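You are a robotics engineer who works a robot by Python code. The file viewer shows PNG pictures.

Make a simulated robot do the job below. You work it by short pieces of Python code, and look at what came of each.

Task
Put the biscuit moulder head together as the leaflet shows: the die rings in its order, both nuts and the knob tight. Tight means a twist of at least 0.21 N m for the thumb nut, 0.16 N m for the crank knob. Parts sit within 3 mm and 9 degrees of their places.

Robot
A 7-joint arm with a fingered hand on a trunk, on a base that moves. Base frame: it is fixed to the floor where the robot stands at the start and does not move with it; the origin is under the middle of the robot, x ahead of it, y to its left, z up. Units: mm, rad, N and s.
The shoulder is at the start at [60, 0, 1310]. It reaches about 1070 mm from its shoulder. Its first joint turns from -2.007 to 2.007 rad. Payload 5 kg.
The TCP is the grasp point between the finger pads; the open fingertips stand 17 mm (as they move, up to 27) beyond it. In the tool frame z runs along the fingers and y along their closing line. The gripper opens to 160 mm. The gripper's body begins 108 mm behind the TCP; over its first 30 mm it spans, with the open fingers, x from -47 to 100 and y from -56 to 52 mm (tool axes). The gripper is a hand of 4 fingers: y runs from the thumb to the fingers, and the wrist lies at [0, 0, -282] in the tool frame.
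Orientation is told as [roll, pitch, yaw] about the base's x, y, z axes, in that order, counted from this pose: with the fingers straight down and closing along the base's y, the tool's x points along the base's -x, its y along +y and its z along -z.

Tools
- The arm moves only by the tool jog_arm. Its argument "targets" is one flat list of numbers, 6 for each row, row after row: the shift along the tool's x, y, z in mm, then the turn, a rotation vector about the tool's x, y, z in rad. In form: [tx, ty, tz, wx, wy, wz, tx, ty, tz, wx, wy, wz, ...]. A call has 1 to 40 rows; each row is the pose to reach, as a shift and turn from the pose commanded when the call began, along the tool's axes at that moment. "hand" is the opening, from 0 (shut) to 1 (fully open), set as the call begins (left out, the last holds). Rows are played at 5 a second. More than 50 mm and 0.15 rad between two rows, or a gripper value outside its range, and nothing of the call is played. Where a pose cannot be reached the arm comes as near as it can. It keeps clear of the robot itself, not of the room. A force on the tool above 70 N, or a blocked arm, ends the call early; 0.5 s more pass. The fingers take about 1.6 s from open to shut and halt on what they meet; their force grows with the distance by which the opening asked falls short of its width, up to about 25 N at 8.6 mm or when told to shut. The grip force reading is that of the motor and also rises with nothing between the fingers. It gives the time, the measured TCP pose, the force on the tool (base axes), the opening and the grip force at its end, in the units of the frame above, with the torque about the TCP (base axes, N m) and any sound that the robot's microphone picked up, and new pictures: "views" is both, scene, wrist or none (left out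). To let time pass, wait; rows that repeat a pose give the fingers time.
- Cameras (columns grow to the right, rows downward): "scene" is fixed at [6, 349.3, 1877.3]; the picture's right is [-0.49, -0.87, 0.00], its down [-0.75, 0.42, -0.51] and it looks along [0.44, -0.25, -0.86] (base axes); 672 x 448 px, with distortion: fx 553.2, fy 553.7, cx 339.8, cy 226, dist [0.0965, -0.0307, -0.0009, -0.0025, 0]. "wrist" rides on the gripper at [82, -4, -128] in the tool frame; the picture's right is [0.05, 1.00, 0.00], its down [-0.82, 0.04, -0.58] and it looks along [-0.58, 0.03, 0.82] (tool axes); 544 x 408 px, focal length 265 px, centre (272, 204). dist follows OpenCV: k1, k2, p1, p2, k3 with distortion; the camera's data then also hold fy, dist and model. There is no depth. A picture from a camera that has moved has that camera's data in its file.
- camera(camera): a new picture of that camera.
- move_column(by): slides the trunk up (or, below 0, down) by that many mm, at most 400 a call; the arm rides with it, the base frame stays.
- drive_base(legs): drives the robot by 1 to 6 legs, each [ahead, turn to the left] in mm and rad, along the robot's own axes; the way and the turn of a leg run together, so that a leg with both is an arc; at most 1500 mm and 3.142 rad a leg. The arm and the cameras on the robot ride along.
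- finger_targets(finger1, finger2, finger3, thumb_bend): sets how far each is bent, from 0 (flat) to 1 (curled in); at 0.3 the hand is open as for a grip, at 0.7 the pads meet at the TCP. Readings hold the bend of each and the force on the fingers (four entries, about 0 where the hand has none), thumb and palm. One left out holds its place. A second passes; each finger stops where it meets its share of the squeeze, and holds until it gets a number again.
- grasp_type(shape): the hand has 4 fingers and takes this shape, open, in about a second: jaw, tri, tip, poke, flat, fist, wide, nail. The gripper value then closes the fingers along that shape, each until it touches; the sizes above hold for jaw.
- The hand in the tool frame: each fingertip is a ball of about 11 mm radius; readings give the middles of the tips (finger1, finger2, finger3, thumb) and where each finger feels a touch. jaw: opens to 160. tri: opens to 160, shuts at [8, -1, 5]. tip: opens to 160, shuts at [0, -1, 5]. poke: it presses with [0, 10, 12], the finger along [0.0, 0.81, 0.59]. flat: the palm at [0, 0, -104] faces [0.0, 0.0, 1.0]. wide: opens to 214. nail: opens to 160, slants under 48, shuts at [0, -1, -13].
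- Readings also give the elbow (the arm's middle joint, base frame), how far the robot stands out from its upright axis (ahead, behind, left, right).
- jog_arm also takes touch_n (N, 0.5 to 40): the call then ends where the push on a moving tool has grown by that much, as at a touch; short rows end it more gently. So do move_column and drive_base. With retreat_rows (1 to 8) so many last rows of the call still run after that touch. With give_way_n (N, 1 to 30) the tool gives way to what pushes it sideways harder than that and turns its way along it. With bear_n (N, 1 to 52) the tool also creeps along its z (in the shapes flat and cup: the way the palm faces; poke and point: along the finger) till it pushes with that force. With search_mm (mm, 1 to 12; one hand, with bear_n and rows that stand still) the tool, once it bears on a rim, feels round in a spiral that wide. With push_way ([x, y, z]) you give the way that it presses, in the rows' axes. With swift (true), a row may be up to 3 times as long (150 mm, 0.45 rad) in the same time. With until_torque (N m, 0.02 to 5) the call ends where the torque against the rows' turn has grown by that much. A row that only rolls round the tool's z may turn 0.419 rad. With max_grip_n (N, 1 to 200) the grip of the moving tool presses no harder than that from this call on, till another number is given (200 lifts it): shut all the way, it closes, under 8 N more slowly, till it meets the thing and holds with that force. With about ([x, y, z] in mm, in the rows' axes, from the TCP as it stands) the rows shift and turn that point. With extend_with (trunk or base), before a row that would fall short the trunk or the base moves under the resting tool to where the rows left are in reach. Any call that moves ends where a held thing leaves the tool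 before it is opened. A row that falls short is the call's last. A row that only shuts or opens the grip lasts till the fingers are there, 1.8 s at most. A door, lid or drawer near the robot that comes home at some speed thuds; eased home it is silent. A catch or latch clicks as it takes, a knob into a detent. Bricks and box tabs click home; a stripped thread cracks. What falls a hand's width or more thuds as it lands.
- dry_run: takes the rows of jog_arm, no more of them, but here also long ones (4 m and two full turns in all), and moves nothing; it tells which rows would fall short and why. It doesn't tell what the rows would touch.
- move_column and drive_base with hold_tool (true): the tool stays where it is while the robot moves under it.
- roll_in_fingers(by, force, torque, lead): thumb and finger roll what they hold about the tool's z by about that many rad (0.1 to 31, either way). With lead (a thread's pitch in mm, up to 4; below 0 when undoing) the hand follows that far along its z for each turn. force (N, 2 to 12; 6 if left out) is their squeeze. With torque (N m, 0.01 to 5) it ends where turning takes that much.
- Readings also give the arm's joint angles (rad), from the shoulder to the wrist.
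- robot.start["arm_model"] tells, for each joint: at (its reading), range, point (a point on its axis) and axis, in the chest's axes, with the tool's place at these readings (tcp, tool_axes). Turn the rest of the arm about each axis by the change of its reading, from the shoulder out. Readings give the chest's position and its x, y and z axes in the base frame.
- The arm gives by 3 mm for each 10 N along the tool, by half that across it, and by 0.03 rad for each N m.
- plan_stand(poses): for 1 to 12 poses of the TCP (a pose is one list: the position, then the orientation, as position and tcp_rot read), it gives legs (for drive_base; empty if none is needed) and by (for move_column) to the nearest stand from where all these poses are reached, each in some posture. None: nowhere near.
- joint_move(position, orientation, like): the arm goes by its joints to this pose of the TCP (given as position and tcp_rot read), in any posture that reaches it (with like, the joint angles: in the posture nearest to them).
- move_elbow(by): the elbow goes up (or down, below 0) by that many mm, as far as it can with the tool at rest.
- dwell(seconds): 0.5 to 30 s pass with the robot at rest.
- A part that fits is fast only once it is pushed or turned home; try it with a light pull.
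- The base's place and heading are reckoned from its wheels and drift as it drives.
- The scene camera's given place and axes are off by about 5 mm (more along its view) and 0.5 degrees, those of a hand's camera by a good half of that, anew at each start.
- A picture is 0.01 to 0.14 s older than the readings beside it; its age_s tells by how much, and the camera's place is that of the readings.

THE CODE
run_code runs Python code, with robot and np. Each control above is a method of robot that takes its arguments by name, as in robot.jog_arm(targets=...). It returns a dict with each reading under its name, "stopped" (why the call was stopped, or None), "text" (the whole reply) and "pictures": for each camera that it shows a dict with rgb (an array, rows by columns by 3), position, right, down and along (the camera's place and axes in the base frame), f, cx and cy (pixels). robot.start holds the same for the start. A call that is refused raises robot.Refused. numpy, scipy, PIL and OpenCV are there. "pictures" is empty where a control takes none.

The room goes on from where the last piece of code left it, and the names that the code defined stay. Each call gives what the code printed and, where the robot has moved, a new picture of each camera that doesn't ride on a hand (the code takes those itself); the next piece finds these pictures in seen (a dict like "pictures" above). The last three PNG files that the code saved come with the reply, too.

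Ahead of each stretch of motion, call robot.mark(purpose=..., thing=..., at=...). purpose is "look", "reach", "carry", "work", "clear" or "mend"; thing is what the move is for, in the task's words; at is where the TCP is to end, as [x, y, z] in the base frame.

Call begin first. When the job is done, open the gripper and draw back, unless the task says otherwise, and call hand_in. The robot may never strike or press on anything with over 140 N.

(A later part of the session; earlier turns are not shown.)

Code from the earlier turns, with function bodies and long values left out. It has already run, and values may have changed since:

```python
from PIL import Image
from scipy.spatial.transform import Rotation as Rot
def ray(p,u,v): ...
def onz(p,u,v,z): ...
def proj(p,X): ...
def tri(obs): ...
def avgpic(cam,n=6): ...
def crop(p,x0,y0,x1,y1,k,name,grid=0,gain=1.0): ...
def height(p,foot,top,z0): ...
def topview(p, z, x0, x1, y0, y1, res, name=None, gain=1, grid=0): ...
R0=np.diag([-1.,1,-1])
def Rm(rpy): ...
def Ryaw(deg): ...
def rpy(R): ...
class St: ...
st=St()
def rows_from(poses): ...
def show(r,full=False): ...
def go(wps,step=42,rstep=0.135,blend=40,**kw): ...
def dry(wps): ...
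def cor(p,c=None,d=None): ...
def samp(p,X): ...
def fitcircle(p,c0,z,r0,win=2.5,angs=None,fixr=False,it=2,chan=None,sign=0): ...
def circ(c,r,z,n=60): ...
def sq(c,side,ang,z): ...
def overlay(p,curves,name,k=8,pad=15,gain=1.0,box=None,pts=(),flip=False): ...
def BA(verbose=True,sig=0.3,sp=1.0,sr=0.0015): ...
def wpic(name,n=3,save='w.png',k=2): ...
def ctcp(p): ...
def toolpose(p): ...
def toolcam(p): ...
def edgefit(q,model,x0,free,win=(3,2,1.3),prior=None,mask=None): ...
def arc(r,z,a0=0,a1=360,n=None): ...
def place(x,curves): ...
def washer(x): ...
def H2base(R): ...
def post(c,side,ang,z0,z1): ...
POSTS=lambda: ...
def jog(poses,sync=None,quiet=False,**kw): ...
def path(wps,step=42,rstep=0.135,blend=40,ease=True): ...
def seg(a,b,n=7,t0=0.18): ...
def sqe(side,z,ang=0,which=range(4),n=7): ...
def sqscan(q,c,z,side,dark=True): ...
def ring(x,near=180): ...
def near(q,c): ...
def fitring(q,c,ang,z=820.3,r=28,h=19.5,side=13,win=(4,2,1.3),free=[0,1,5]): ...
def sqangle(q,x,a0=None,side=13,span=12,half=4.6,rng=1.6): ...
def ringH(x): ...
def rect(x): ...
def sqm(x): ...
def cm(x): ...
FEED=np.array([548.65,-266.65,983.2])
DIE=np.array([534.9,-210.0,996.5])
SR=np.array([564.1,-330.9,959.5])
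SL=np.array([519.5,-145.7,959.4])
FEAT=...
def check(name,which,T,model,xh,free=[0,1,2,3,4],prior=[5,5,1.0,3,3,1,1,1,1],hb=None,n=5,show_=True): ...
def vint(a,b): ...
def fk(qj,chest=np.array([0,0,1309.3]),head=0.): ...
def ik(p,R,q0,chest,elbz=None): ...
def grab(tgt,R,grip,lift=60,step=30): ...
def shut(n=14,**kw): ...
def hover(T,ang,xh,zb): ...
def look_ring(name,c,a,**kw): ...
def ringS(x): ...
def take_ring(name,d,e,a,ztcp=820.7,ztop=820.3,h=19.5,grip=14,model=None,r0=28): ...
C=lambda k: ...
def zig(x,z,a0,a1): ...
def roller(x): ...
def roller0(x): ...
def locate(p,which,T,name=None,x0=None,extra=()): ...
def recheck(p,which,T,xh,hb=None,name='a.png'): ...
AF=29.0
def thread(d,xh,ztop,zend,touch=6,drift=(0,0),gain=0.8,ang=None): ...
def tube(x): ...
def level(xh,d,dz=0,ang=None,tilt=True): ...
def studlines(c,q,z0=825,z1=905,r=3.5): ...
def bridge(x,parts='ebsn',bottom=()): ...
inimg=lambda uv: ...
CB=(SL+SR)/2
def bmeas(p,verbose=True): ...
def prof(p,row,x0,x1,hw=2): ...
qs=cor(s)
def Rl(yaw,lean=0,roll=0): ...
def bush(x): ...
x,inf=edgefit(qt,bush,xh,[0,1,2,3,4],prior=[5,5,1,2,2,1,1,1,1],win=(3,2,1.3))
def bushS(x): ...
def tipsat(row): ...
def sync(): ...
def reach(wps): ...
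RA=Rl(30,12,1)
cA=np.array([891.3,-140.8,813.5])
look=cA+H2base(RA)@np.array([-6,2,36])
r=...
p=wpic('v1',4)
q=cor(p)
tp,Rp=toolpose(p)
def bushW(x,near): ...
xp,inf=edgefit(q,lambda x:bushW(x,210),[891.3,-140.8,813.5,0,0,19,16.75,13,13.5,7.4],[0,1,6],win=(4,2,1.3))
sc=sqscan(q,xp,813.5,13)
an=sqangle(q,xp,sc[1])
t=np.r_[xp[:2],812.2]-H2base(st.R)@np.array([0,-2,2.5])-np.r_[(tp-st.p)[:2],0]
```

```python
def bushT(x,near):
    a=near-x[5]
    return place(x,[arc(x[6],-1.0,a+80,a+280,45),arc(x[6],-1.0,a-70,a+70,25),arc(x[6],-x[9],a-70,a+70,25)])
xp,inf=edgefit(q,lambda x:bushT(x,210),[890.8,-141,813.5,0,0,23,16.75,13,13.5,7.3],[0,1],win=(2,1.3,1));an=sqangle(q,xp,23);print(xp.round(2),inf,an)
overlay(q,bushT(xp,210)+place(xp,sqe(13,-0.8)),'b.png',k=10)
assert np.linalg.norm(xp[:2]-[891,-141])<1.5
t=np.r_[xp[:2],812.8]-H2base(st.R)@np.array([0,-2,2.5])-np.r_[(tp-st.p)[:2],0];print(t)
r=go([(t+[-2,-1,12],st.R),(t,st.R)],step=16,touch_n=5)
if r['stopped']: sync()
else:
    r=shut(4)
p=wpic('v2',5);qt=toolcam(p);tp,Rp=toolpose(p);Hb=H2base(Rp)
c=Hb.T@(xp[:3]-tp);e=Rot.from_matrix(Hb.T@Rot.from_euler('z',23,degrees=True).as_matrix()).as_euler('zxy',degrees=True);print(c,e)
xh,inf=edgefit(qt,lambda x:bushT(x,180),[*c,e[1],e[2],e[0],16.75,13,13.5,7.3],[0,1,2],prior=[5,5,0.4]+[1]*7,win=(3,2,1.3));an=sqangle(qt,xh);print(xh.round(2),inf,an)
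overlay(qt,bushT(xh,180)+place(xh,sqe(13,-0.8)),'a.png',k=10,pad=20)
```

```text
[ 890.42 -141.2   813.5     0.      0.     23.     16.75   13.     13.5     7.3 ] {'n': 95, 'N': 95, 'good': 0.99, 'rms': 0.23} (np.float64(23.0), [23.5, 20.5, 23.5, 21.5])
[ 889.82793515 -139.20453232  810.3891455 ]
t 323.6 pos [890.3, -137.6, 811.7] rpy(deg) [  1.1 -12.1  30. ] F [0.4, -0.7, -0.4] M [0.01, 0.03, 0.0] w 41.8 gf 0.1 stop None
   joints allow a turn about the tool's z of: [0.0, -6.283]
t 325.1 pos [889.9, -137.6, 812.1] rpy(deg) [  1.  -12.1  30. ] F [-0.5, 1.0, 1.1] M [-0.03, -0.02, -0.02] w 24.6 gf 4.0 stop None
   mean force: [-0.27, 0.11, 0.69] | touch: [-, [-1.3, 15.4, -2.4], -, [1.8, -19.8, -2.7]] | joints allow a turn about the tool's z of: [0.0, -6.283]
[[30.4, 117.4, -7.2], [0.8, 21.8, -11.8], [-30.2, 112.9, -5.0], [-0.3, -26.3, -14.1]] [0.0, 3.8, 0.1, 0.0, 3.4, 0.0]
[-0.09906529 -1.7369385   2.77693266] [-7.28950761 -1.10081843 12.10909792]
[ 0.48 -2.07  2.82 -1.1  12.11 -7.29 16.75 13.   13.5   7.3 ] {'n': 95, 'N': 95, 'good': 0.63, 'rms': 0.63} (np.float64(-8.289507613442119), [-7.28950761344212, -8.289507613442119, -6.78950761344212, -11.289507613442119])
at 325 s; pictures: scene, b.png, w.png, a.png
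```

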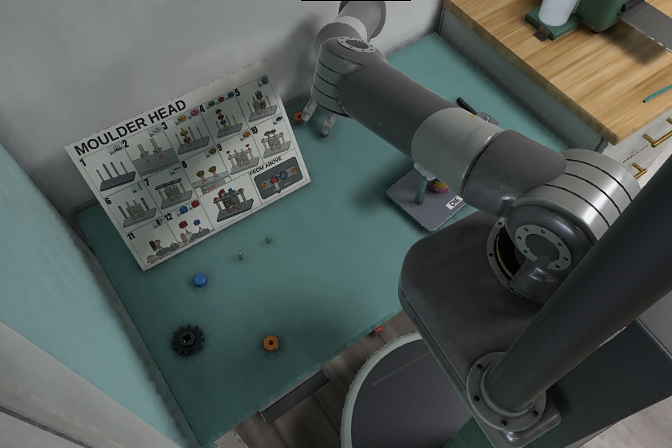

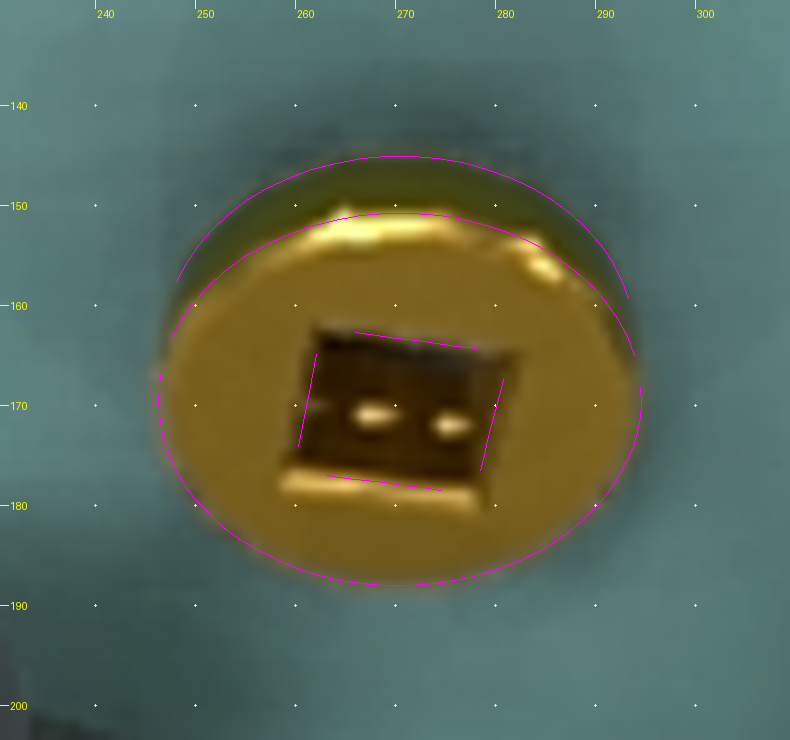

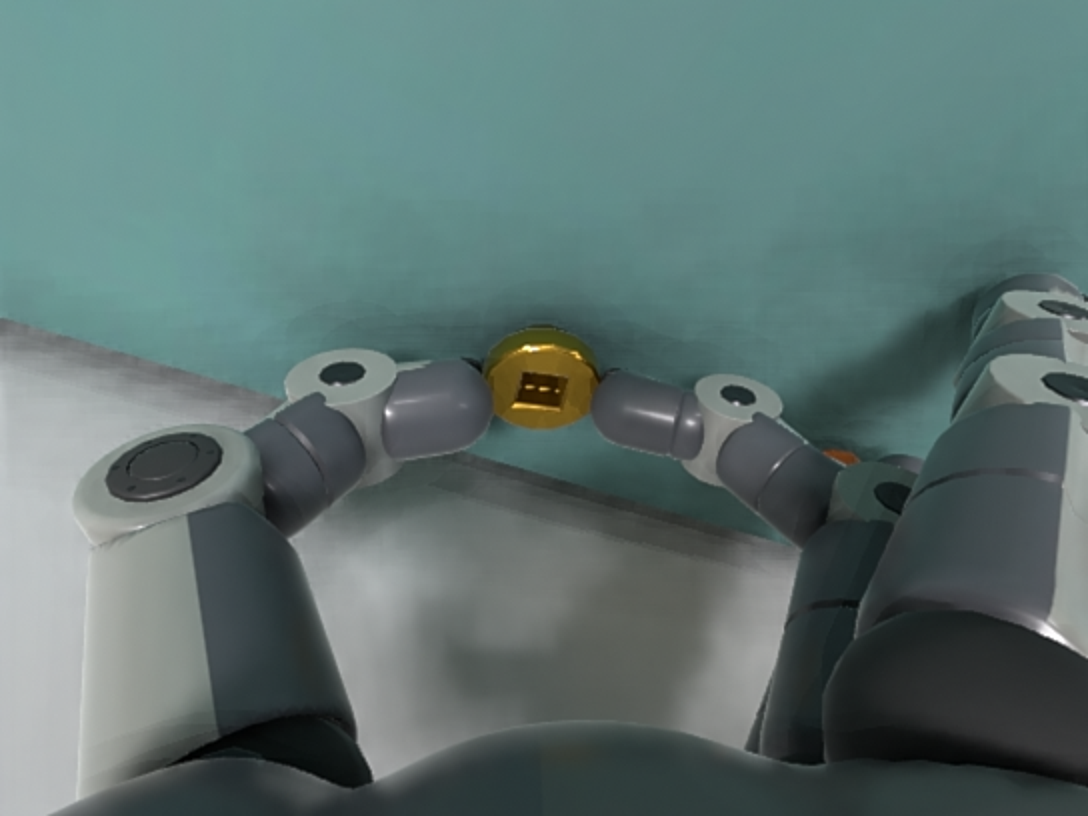

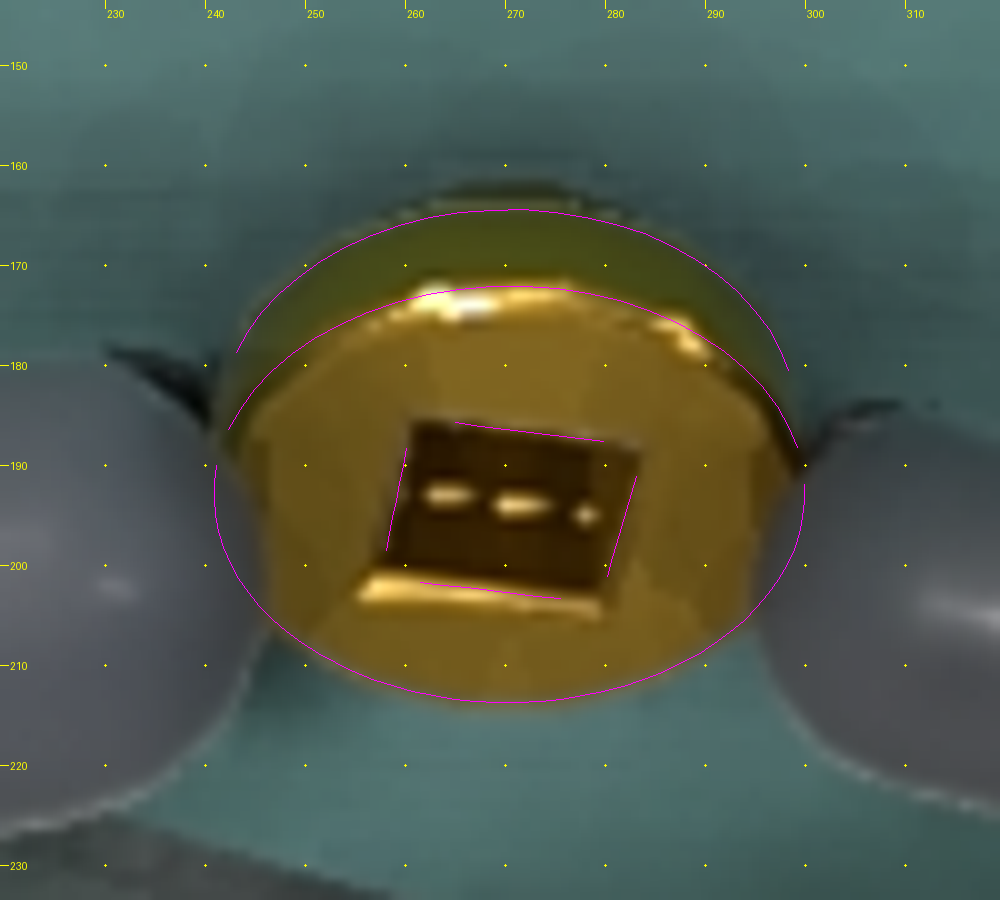

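```python
robot.mark(purpose='carry',thing='brass bush',at=[548,-267,948])
t=st.p.copy()
r=jog([(t+[-0.15*z,-0.1*z,z],st.R) for z in (1,2,3.5,6,9)])
if not r['stopped']:
    r=jog([(st.p+[-2,-2,2],st.R),(st.p+[-5,-5,4],st.R)],hand=0,max_grip_n=10)
print(r['fingertips'],r['finger forces'])
p=wpic('v3',5,save=None);qt=toolcam(p)
bushH=lambda x:place(x,[arc(x[6],-1.0,-58-x[5],58-x[5],33),arc(x[6],-1.0,115-x[5],245-x[5],25),arc(x[6],-x[9],115-x[5],245-x[5],25)])
x,inf=edgefit(qt,bushH,xh,[0,1,2,3,4],prior=[5,5,0.4,1,4]+[1]*7,win=(2,1.3,1));an=sqangle(qt,x);print(x.round(2),inf,an)
overlay(qt,bushH(x)+place(x,sqe(13,-0.8)),'a.png',k=10,pad=20)
```

```text
t 326.5 pos [888.0, -140.1, 819.5] rpy(deg) [  1.1 -12.1  30. ] F [-0.4, 0.8, -0.8] M [0.05, 0.01, 0.04] w 23.9 gf 2.7 stop None
   touch: [-, [-2.0, 15.4, -2.5], -, [2.2, -18.7, -2.4]] | joints allow a turn about the tool's z of: [0.0, -6.283]
t 327.3 pos [883.4, -145.8, 824.6] rpy(deg) [  1.1 -12.2  30.2] F [-0.2, -0.4, -0.2] M [0.01, 0.03, 0.01] w 22.6 gf 10.1 stop None
   touch: [-, [-2.7, 14.5, -2.3], -, [2.9, -19.4, -1.3]] | joints allow a turn about the tool's z of: [0.0, -6.283]
[[29.5, 102.2, 0.8], [-0.2, 20.8, -11.1], [-30.1, 101.1, 2.9], [-0.5, -27.0, -13.0]] [0.0, 8.4, 0.0, 0.0, 8.5, 0.0]
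Traceback (most recent call last):
  File "code145", line 9, in <module>
    x,inf=edgefit(qt,bushH,xh,[0,1,2,3,4],prior=[5,5,0.4,1,4]+[1]*7,win=(2,1.3,1));an=sqangle(qt,x);print(x.round(2),inf,an)
          ~~~~~~~^^^^^^^^^^^^^^^^^^^^^^^^^^^^^^^^^^^^^^^^^^^^^^^^^^^^^^^^^^^^^^^^^
  File "code24", line 32, in edgefit
    sol=least_squares(f,x[free],loss='cauchy',f_scale=0.5);x[free]=sol.x
  File "code24", line 30, in f
    if prior is not None: e=np.r_[e,((xx-np.array(x0))/np.array(prior))[free]*0.5]
                                     ~~~~~~~~~~~~~~~~~^~~~~~~~~~~~~~~~
ValueError: operands could not be broadcast together with shapes (10,) (12,)
at 327 s; pictures: scene
```

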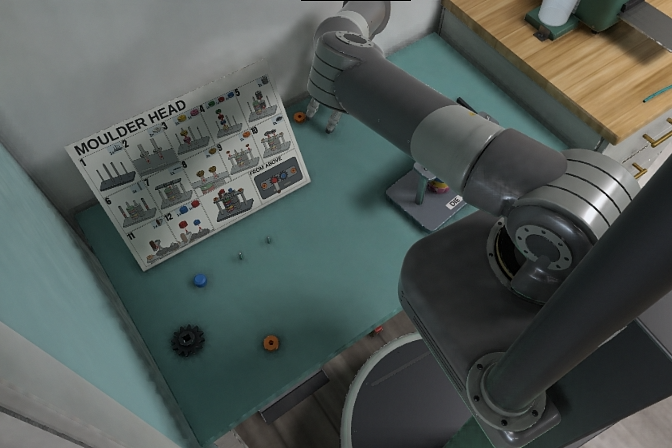

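```python
x,inf=edgefit(qt,bushH,xh,[0,1,2,3,4],prior=[5,5,0.4,1,4]+[1]*5,win=(2,1.3,1));an=sqangle(qt,x);print(x.round(2),inf,an)
overlay(qt,bushH(x)+place(x,sqe(13,-0.8)),'a.png',k=10,pad=20)
```

```text
[-0.31 -2.22  2.79  0.14 10.03 -7.29 16.75 13.   13.5   7.3 ] {'n': 83, 'N': 83, 'good': 0.88, 'rms': 0.35} (np.float64(-8.789507613442119), [-8.289507613442119, -9.789507613442119, -8.289507613442119, -9.789507613442119])
at 327 s; pictures: a.png
```

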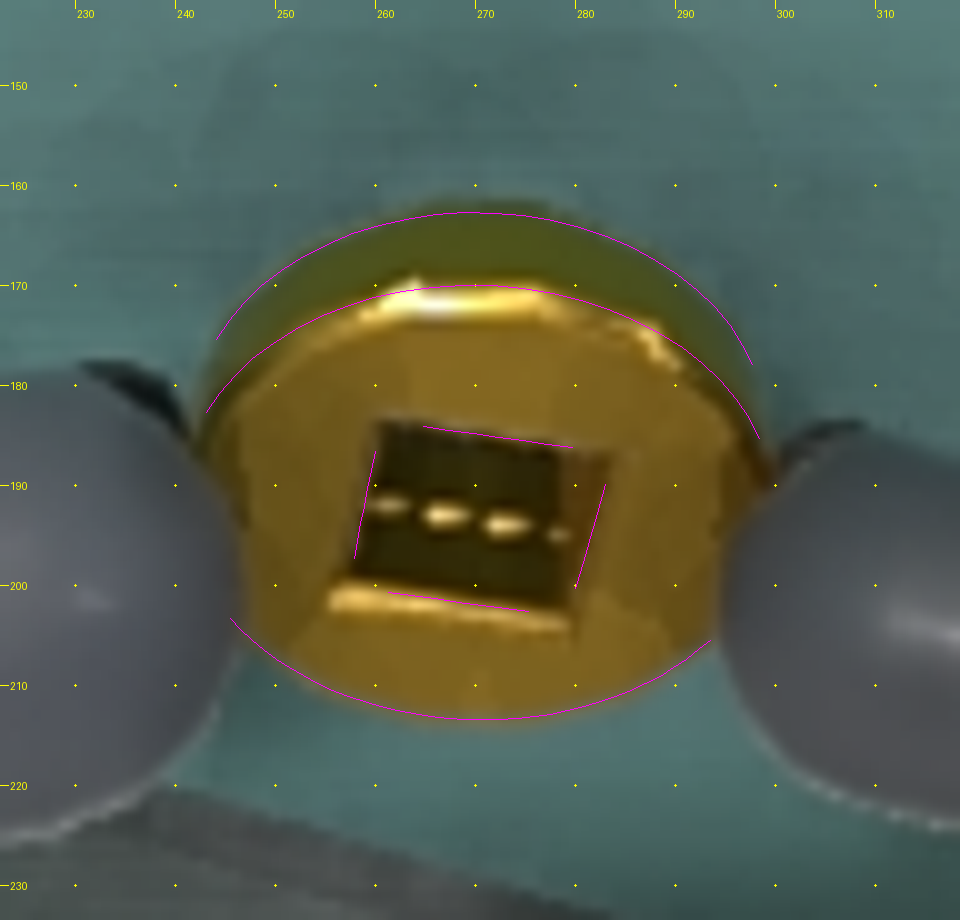

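```python
xh=x.copy();xh[5]=-8.5
def posefor(xh,B,ang):
    """hand pose that stands the held part upright, its axis angle at ang, its bottom middle at B"""
    Rp=Rot.from_euler('zxy',[xh[5],xh[3],xh[4]],degrees=True).as_matrix()
    Hn=Rot.from_euler('z',ang,degrees=True).as_matrix()@Rp.T
    b=place(xh,[np.array([[0,0,-xh[8]]])])[0][0]
    return np.array(B,float)-Hn@b,Hn@R0
tgt,R=posefor(xh,np.r_[FEED[:2],989],90+AF);print(tgt,np.degrees(rpy(R)))
wps=[(np.array([855,-160,880.]),Rl(36,11)),(np.array([700,-230,1020.]),Rl(85,10)),(np.r_[tgt[:2],1025],R),(tgt,R)]
print(reach(wps))
r=go(wps,step=36)
sync()
xh2,d,p=check('v4',"dL",FEED,bushH,xh,free=[0,1,2,3,4],prior=[5,5,0.4,1,4,1,1,1,1,1])
Image.fromarray(p['rgb']).resize((1088,816),Image.BICUBIC).save('w.png')
```

```text
[ 546.40915397 -267.37120539  999.80423298] [ -0.13970392 -10.02868704 127.52432826]
every row is in reach
t 331.1 pos [544.6, -266.9, 999.6] rpy(deg) [ -0.2 -10.  127.6] F [0.9, 0.0, 1.2] M [0.03, -0.03, -0.01] w 22.8 gf 9.9 stop None
   touch: [-, [-0.9, 14.4, -2.3], -, [2.2, -18.9, -0.7]] | joints allow a turn about the tool's z of: [3.142, -5.411]
sync: dp [-0.03  0.19  0.11] rpy [ -0.14 -10.02 127.53] was [ -0.14 -10.03 127.52]
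hand [-0.54 -2.34  2.86  0.88  9.14 -8.5 ] {'n': 83, 'N': 83, 'good': 0.86, 'rms': 0.44} | base [-2.06  2.18  0.   -1.06 -0.    0.  ] {'n': 71, 'N': 73, 'good': 0.69, 'rms': 0.58}
bottom middle - target: base [ 0.46 -3.17  5.13] H [-1.86  1.55  5.54] tcp-cmd [-1.6 -1.1 -0.8] tilt [ -0.26  -9.96 127.62]
at 331 s; pictures: scene, a.png, w.png
```

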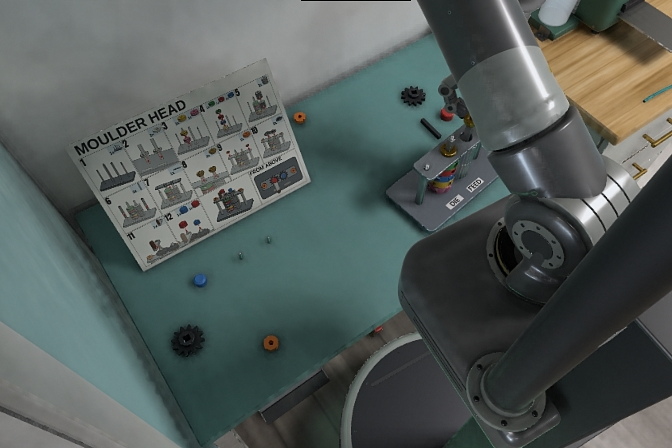

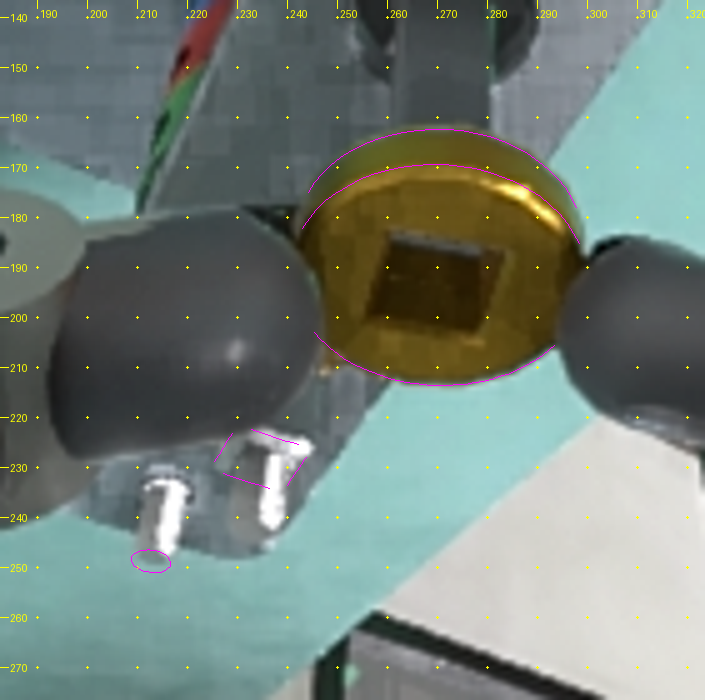

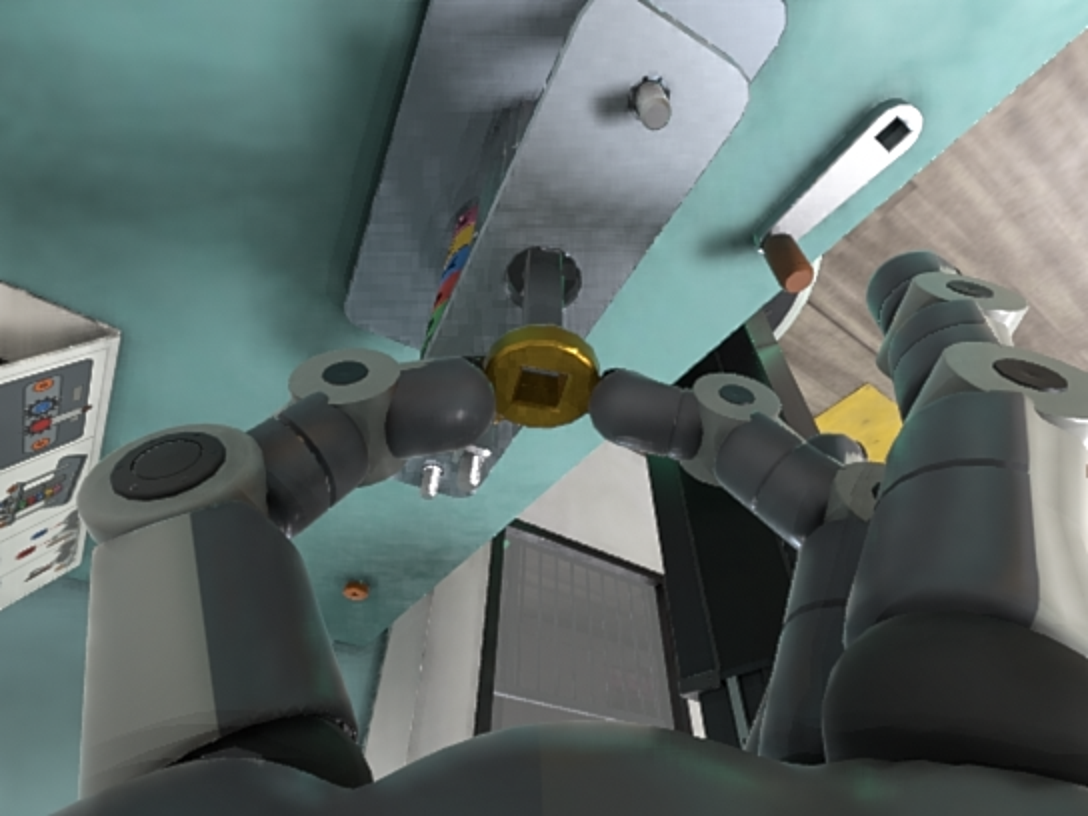

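```python
q=cor(p);tp,Rp=toolpose(p);Hb=H2base(Rp)
xBr=np.r_[CB[:2],943.5,0,0,103.5,113.0,26.85,8,14.2,4.6,29.15,95.25]
def brf(): return place(xBr,[seg([-100,s_*26.85,-0.7],[-10,s_*26.85,-0.7],30,0) for s_ in(1,-1)]+[arc(14.2,0,-180+60,180-60+0,25)*[-1,1,1]+[-29.15,0,0]])
for nm,cs in (('R',FEAT['R']()),('R+bridge',FEAT['R']()+brf())):
    xx,inf=edgefit(q,lambda x:[c+x[:3] for c in cs],[-0.8,0,-0.4],[0,1,2],win=(3,2,1.3),prior=[3,3,0.4])
    W=tp+Hb@place(xh2,[np.array([[0,0,-13.5]])])[0][0]
    print(nm,xx.round(2),inf,'err',(W-FEED-xx).round(2),(Rot.from_euler('z',-127.5,degrees=True).apply(W-FEED-xx)).round(2))
sh=place(np.r_[FEED[:2],983,0,0,AF],[seg([a,b,-38],[a,b,-5],8,0) for a,b in((6,6),(6,-6),(-6,-6),(-6,6))])
overlay(q,[c+xx for c in cs+sh+FEAT['L']()+FEAT['t']()],'a.png',k=5,box=(200,20,380,260),gain=1.2)
```

```text
R [-1.12 -0.33 -0.21] {'n': 37, 'N': 37, 'good': 0.73, 'rms': 0.66} err [-0.48 -0.66  5.34] [-0.23  0.78  5.34]
R+bridge [-0.93 -0.43  0.93] {'n': 121, 'N': 122, 'good': 0.74, 'rms': 0.55} err [-0.68 -0.56  4.2 ] [-0.03  0.88  4.2 ]
at 331 s; pictures: a.png
```

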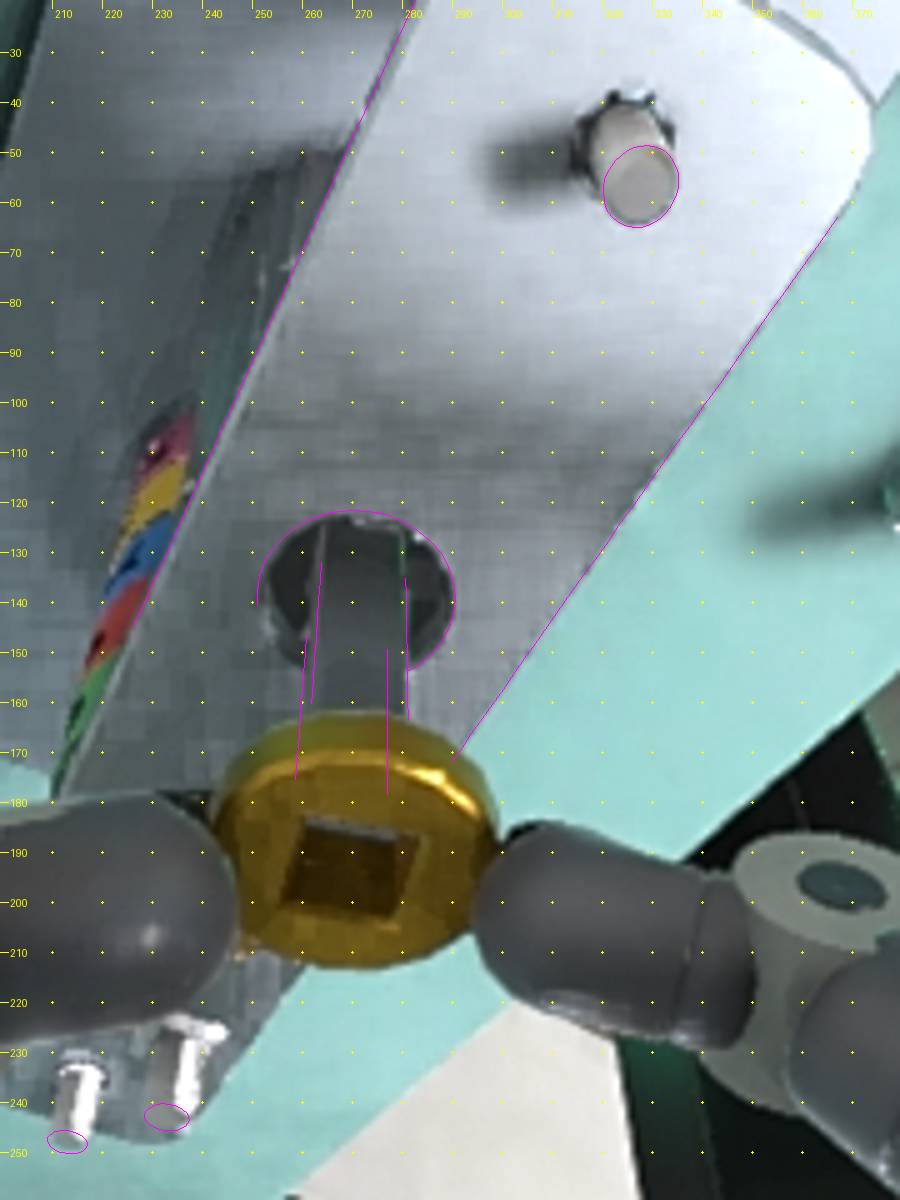

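```python
xh=xh2.copy();xh[3]=0.5;xh[4]=9.4
B=st.p+H2base(st.R)@place(xh2,[np.array([[0,0,-13.5]])])[0][0]+[0.58-0.18,0.6+0.24,0]
t,R=posefor(xh,B,90+AF);print(t,B)
off=t[2]-B[2]
zs=[986.5,984.5,983,981.5,979,975,963,950,946,944,942,940,938,936.5,935]
r=jog([(np.r_[t[:2],z+off],R) for z in zs],touch_n=4.5)
sync();print('bottom z',st.p[2]-off,r['finger forces'])
p=wpic('v5',4)
```

```text
[ 546.54779721 -266.29878838  999.88855523] [ 548.99494422 -265.6847473   989.13869709]
t 335.2 pos [545.6, -267.2, 948.6] rpy(deg) [ -0.3  -9.6 127.6] F [-0.7, 0.8, 0.5] M [0.01, 0.01, -0.03] w 23.6 gf 7.3 stop stopped in row 15: the force on the tool changed by as much as was asked; the commanded pose now lies on the row's line, as far along as the tool got
   touch: [-, [-0.8, 14.8, -3.0], -, [2.0, -17.1, -1.0]] | joints allow a turn about the tool's z of: [2.793, -5.411] | stopped in row 15: the force on the tool changed by as much as was asked; the commanded pose now lies on the row's line, as far along as the tool got
sync: dp [-0.13  0.03  0.75] rpy [ -0.52  -9.4  127.59] was [ -0.51  -9.4  127.58]
bottom z 938.6001893476657 [0.1, 7.5, 0.0, 0.1, 6.8, 0.0]
at 335 s; pictures: scene, w.png
```

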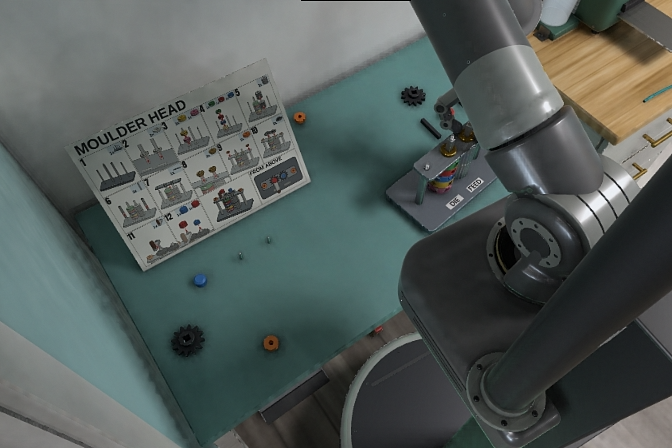

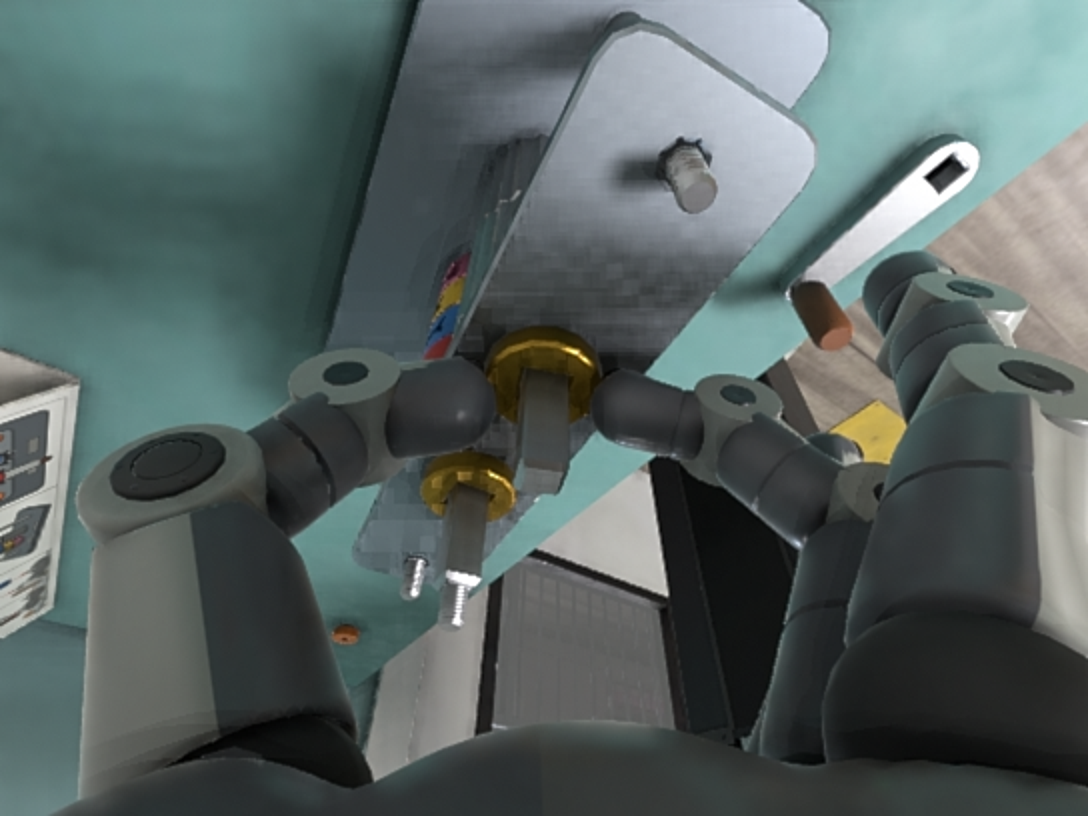

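```python
p=wpic('v5',8,save=None);q=cor(p)
crop(p,322,60,368,112,18,'a.png',0,1.3)
crop(p,190,270,250,322,16,'b.png',0,1.2)
print(proj(q,np.array([SR,SR-[0,0,16],SL,SL-[0,0,16],DIE,DIE-[0,0,13.5]])).round(1))
for yaw in (100,105,110,115,120,130):
    print(yaw,reach([(np.array([546,-266,1020.]),Rl(127,8)),(np.array([450,100,1000.]),Ryaw(yaw)),(np.array([390,280,860.]),Ryaw(yaw)),(np.array([385,290,801.]),Ryaw(yaw))]))
```

```text
[[345.9  95.8]
 [339.3  80.3]
 [203.7 295.7]
 [207.3 278.6]
 [223.8 309.9]
 [227.  288.5]]
100 every row is in reach
105 every row is in reach
110 every row is in reach
115 every row is in reach
120 every row is in reach
130 every row is in reach
at 335 s; pictures: scene, a.png, b.png
```

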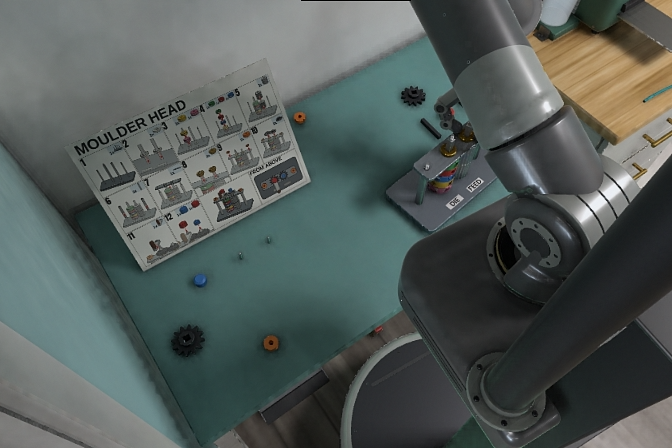

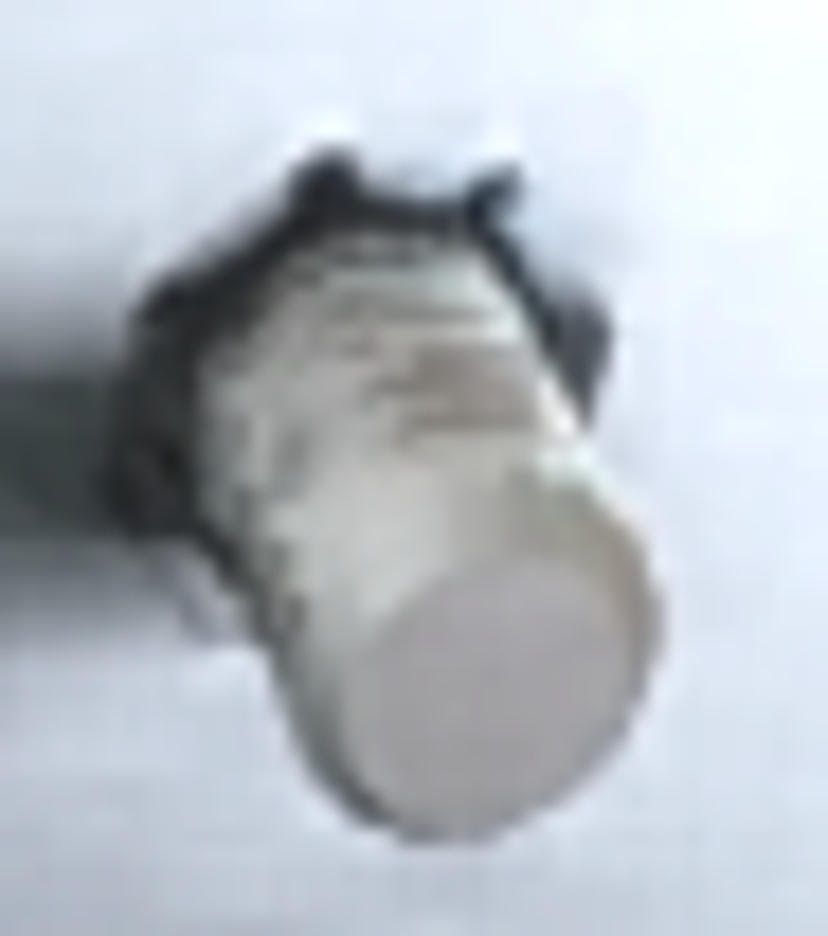

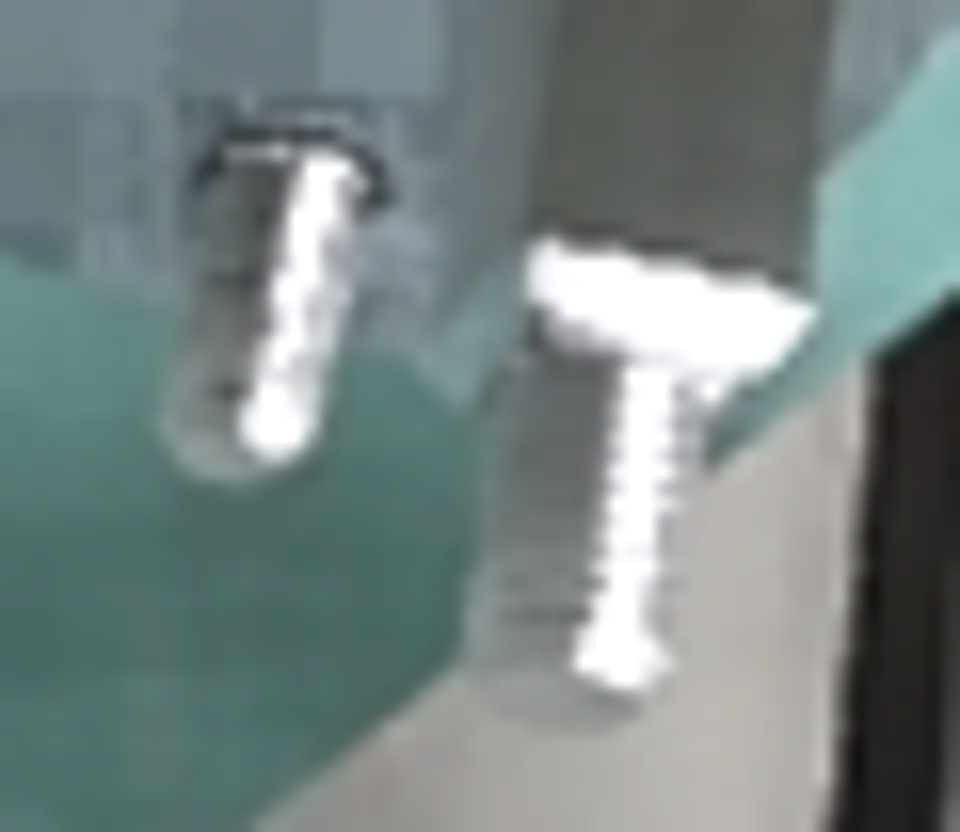

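```python
robot.mark(purpose='clear',thing='brass bush',at=[546,-266,1020])
r=jog([(st.p,st.R)],hand=0.27)
robot.mark(purpose='reach',thing='thumb nut',at=[385,290,801])
wps=[(np.array([546,-266,1030.]),Rl(126,8)),(np.array([490,-40,1020.]),Ryaw(112)),(np.array([395,255,900.]),Ryaw(105)),(np.array([384,288,842.]),Ryaw(105))]
print(reach(wps))
r=go(wps)
p=wpic('n1',5);print(r['fingertips'],r['joint angles'])
crop(p,235,130,310,205,12,'a.png',5,1.2)
```

```text
t 336.7 pos [545.7, -267.3, 948.6] rpy(deg) [ -0.3  -9.6 127.6] F [-0.5, 0.7, 0.0] M [0.0, -0.02, -0.02] w 41.5 gf 0.1 stop None
   mean force: [-0.01, 0.03, -0.25] | joints allow a turn about the tool's z of: [2.793, -5.411]
every row is in reach
t 341.0 pos [383.6, 287.9, 841.5] rpy(deg) [  0.2   0.3 105. ] F [-0.4, 0.0, -0.7] M [0.0, -0.02, -0.02] w 41.5 gf 0.0 stop None
   joints allow a turn about the tool's z of: [0.524, -6.283]
[[30.1, 123.4, -13.2], [-0.4, 32.4, -11.1], [-30.1, 124.2, -14.3], [-0.3, -34.8, -14.2]] [-1.696, 1.157, -0.691, 2.121, 1.421, 0.724, 2.45]
at 341 s; pictures: scene, w.png, a.png
```

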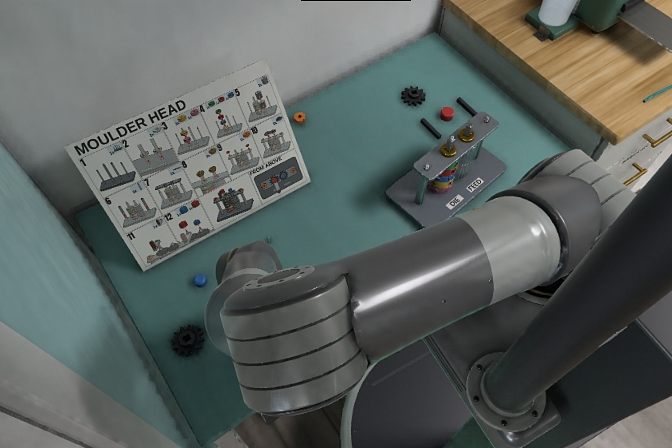

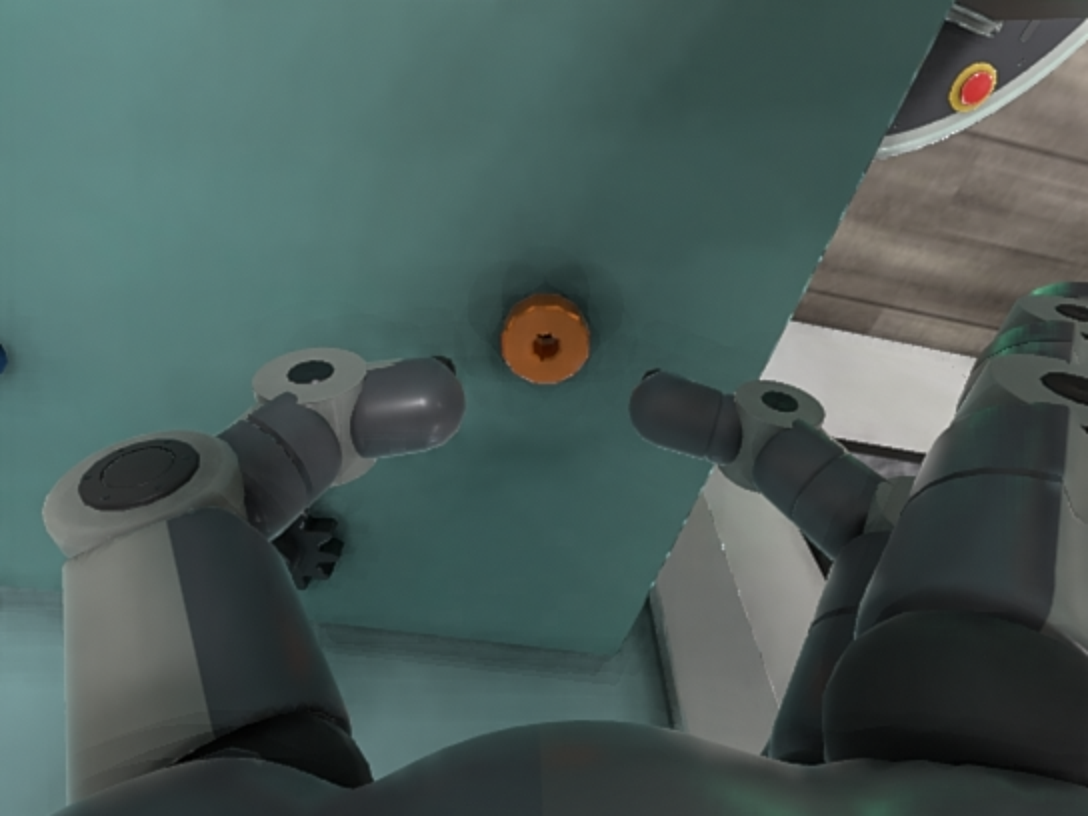

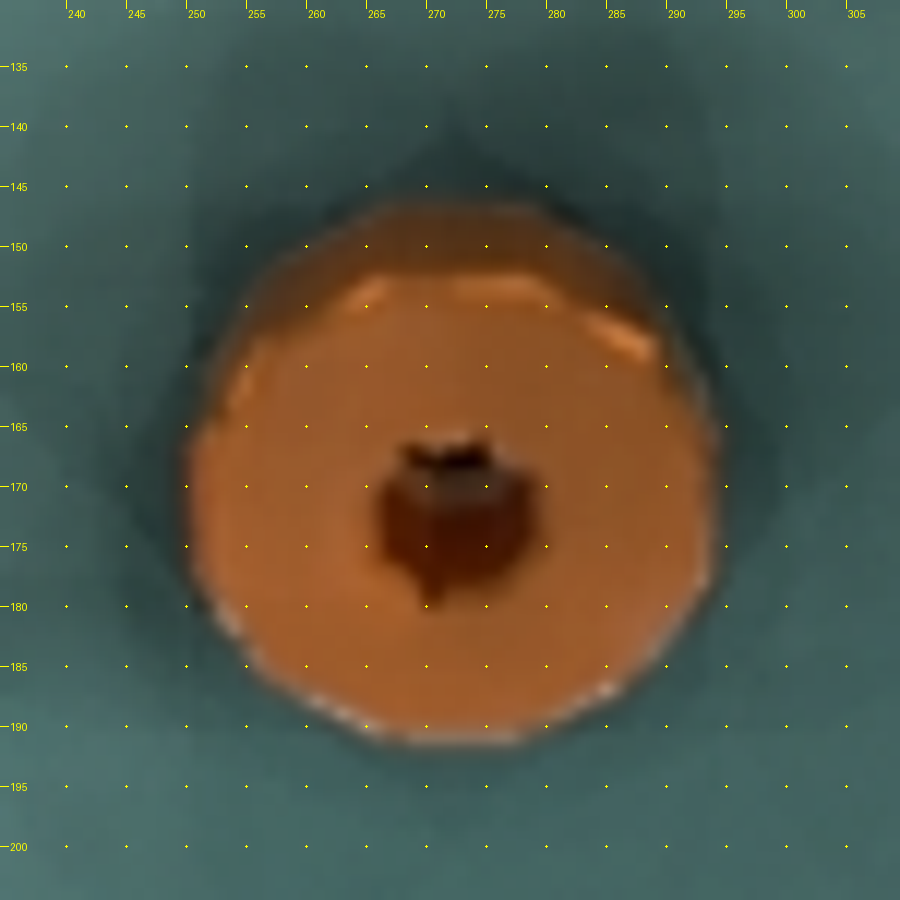

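```python
q=cor(p);tp,Rp=toolpose(p);print(tp-st.p)
xp,inf=edgefit(q,lambda x:bushT(x,285),[385,290,814.3,0,0,0,14.7,9,14.3,9.5],[0,1,6,9],win=(3,2,1.3));print(xp.round(2),inf)
overlay(q,bushT(xp,285),'b.png',k=10)
assert inf['good']>0.7
t=np.r_[(xp[:3]-H2base(st.R)@np.array([0,-2,0])-(tp-st.p))[:2],801.3];print(t)
r=go([(t+[0,0,14],st.R),(t,st.R)],step=18,touch_n=4)
if r['stopped']: sync()
r=shut(6)
p=wpic('n2',5);qt=toolcam(p);tp,Rp=toolpose(p);Hb=H2base(Rp)
c=Hb.T@(xp[:3]-tp);print(c)
xh,inf=edgefit(qt,bushH,[*c,0,0,0,xp[6],9,14.3,xp[9]],[0,1,2],prior=[5,5,0.4]+[1]*7,win=(3,2,1.3));print(xh.round(2),inf)
overlay(qt,bushH(xh),'a.png',k=10,pad=20)
```

```text
[-0.27914472  0.91544119 -0.32009202]
[383.97 291.56 814.3    0.     0.     0.    14.72   9.    14.3   10.64] {'n': 95, 'N': 95, 'good': 0.89, 'rms': 0.36}
[382.31902529 290.13052766 801.3       ]
t 343.2 pos [382.9, 290.0, 800.8] rpy(deg) [  0.2   0.2 105. ] F [0.1, -0.3, -0.4] M [-0.02, -0.03, 0.01] w 41.5 gf 0.1 stop None
   joints allow a turn about the tool's z of: [0.524, -6.283]
t 344.7 pos [382.8, 290.2, 800.9] rpy(deg) [  0.2   0.2 105. ] F [0.3, -0.9, 0.2] M [0.02, 0.01, 0.0] w 24.7 gf 5.8 stop None
   mean force: [0.01, 0.22, -0.01] | touch: [-, [-0.3, 12.9, -12.3], -, [-0.5, -15.8, -13.7]] | joints allow a turn about the tool's z of: [0.524, -6.283]
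[[30.7, 112.8, -4.8], [0.3, 20.0, -12.0], [-29.3, 114.8, -7.6], [0.7, -27.4, -14.5]] [0.0, 4.6, 0.0, 0.0, 4.6, 0.0]
[ 2.45850377 -2.44889111 12.90868795]
[ 0.82 -1.69 14.38  0.    0.    0.   14.72  9.   14.3  10.64] {'n': 83, 'N': 83, 'good': 0.95, 'rms': 0.35}
at 345 s; pictures: scene, b.png, w.png, a.png
```

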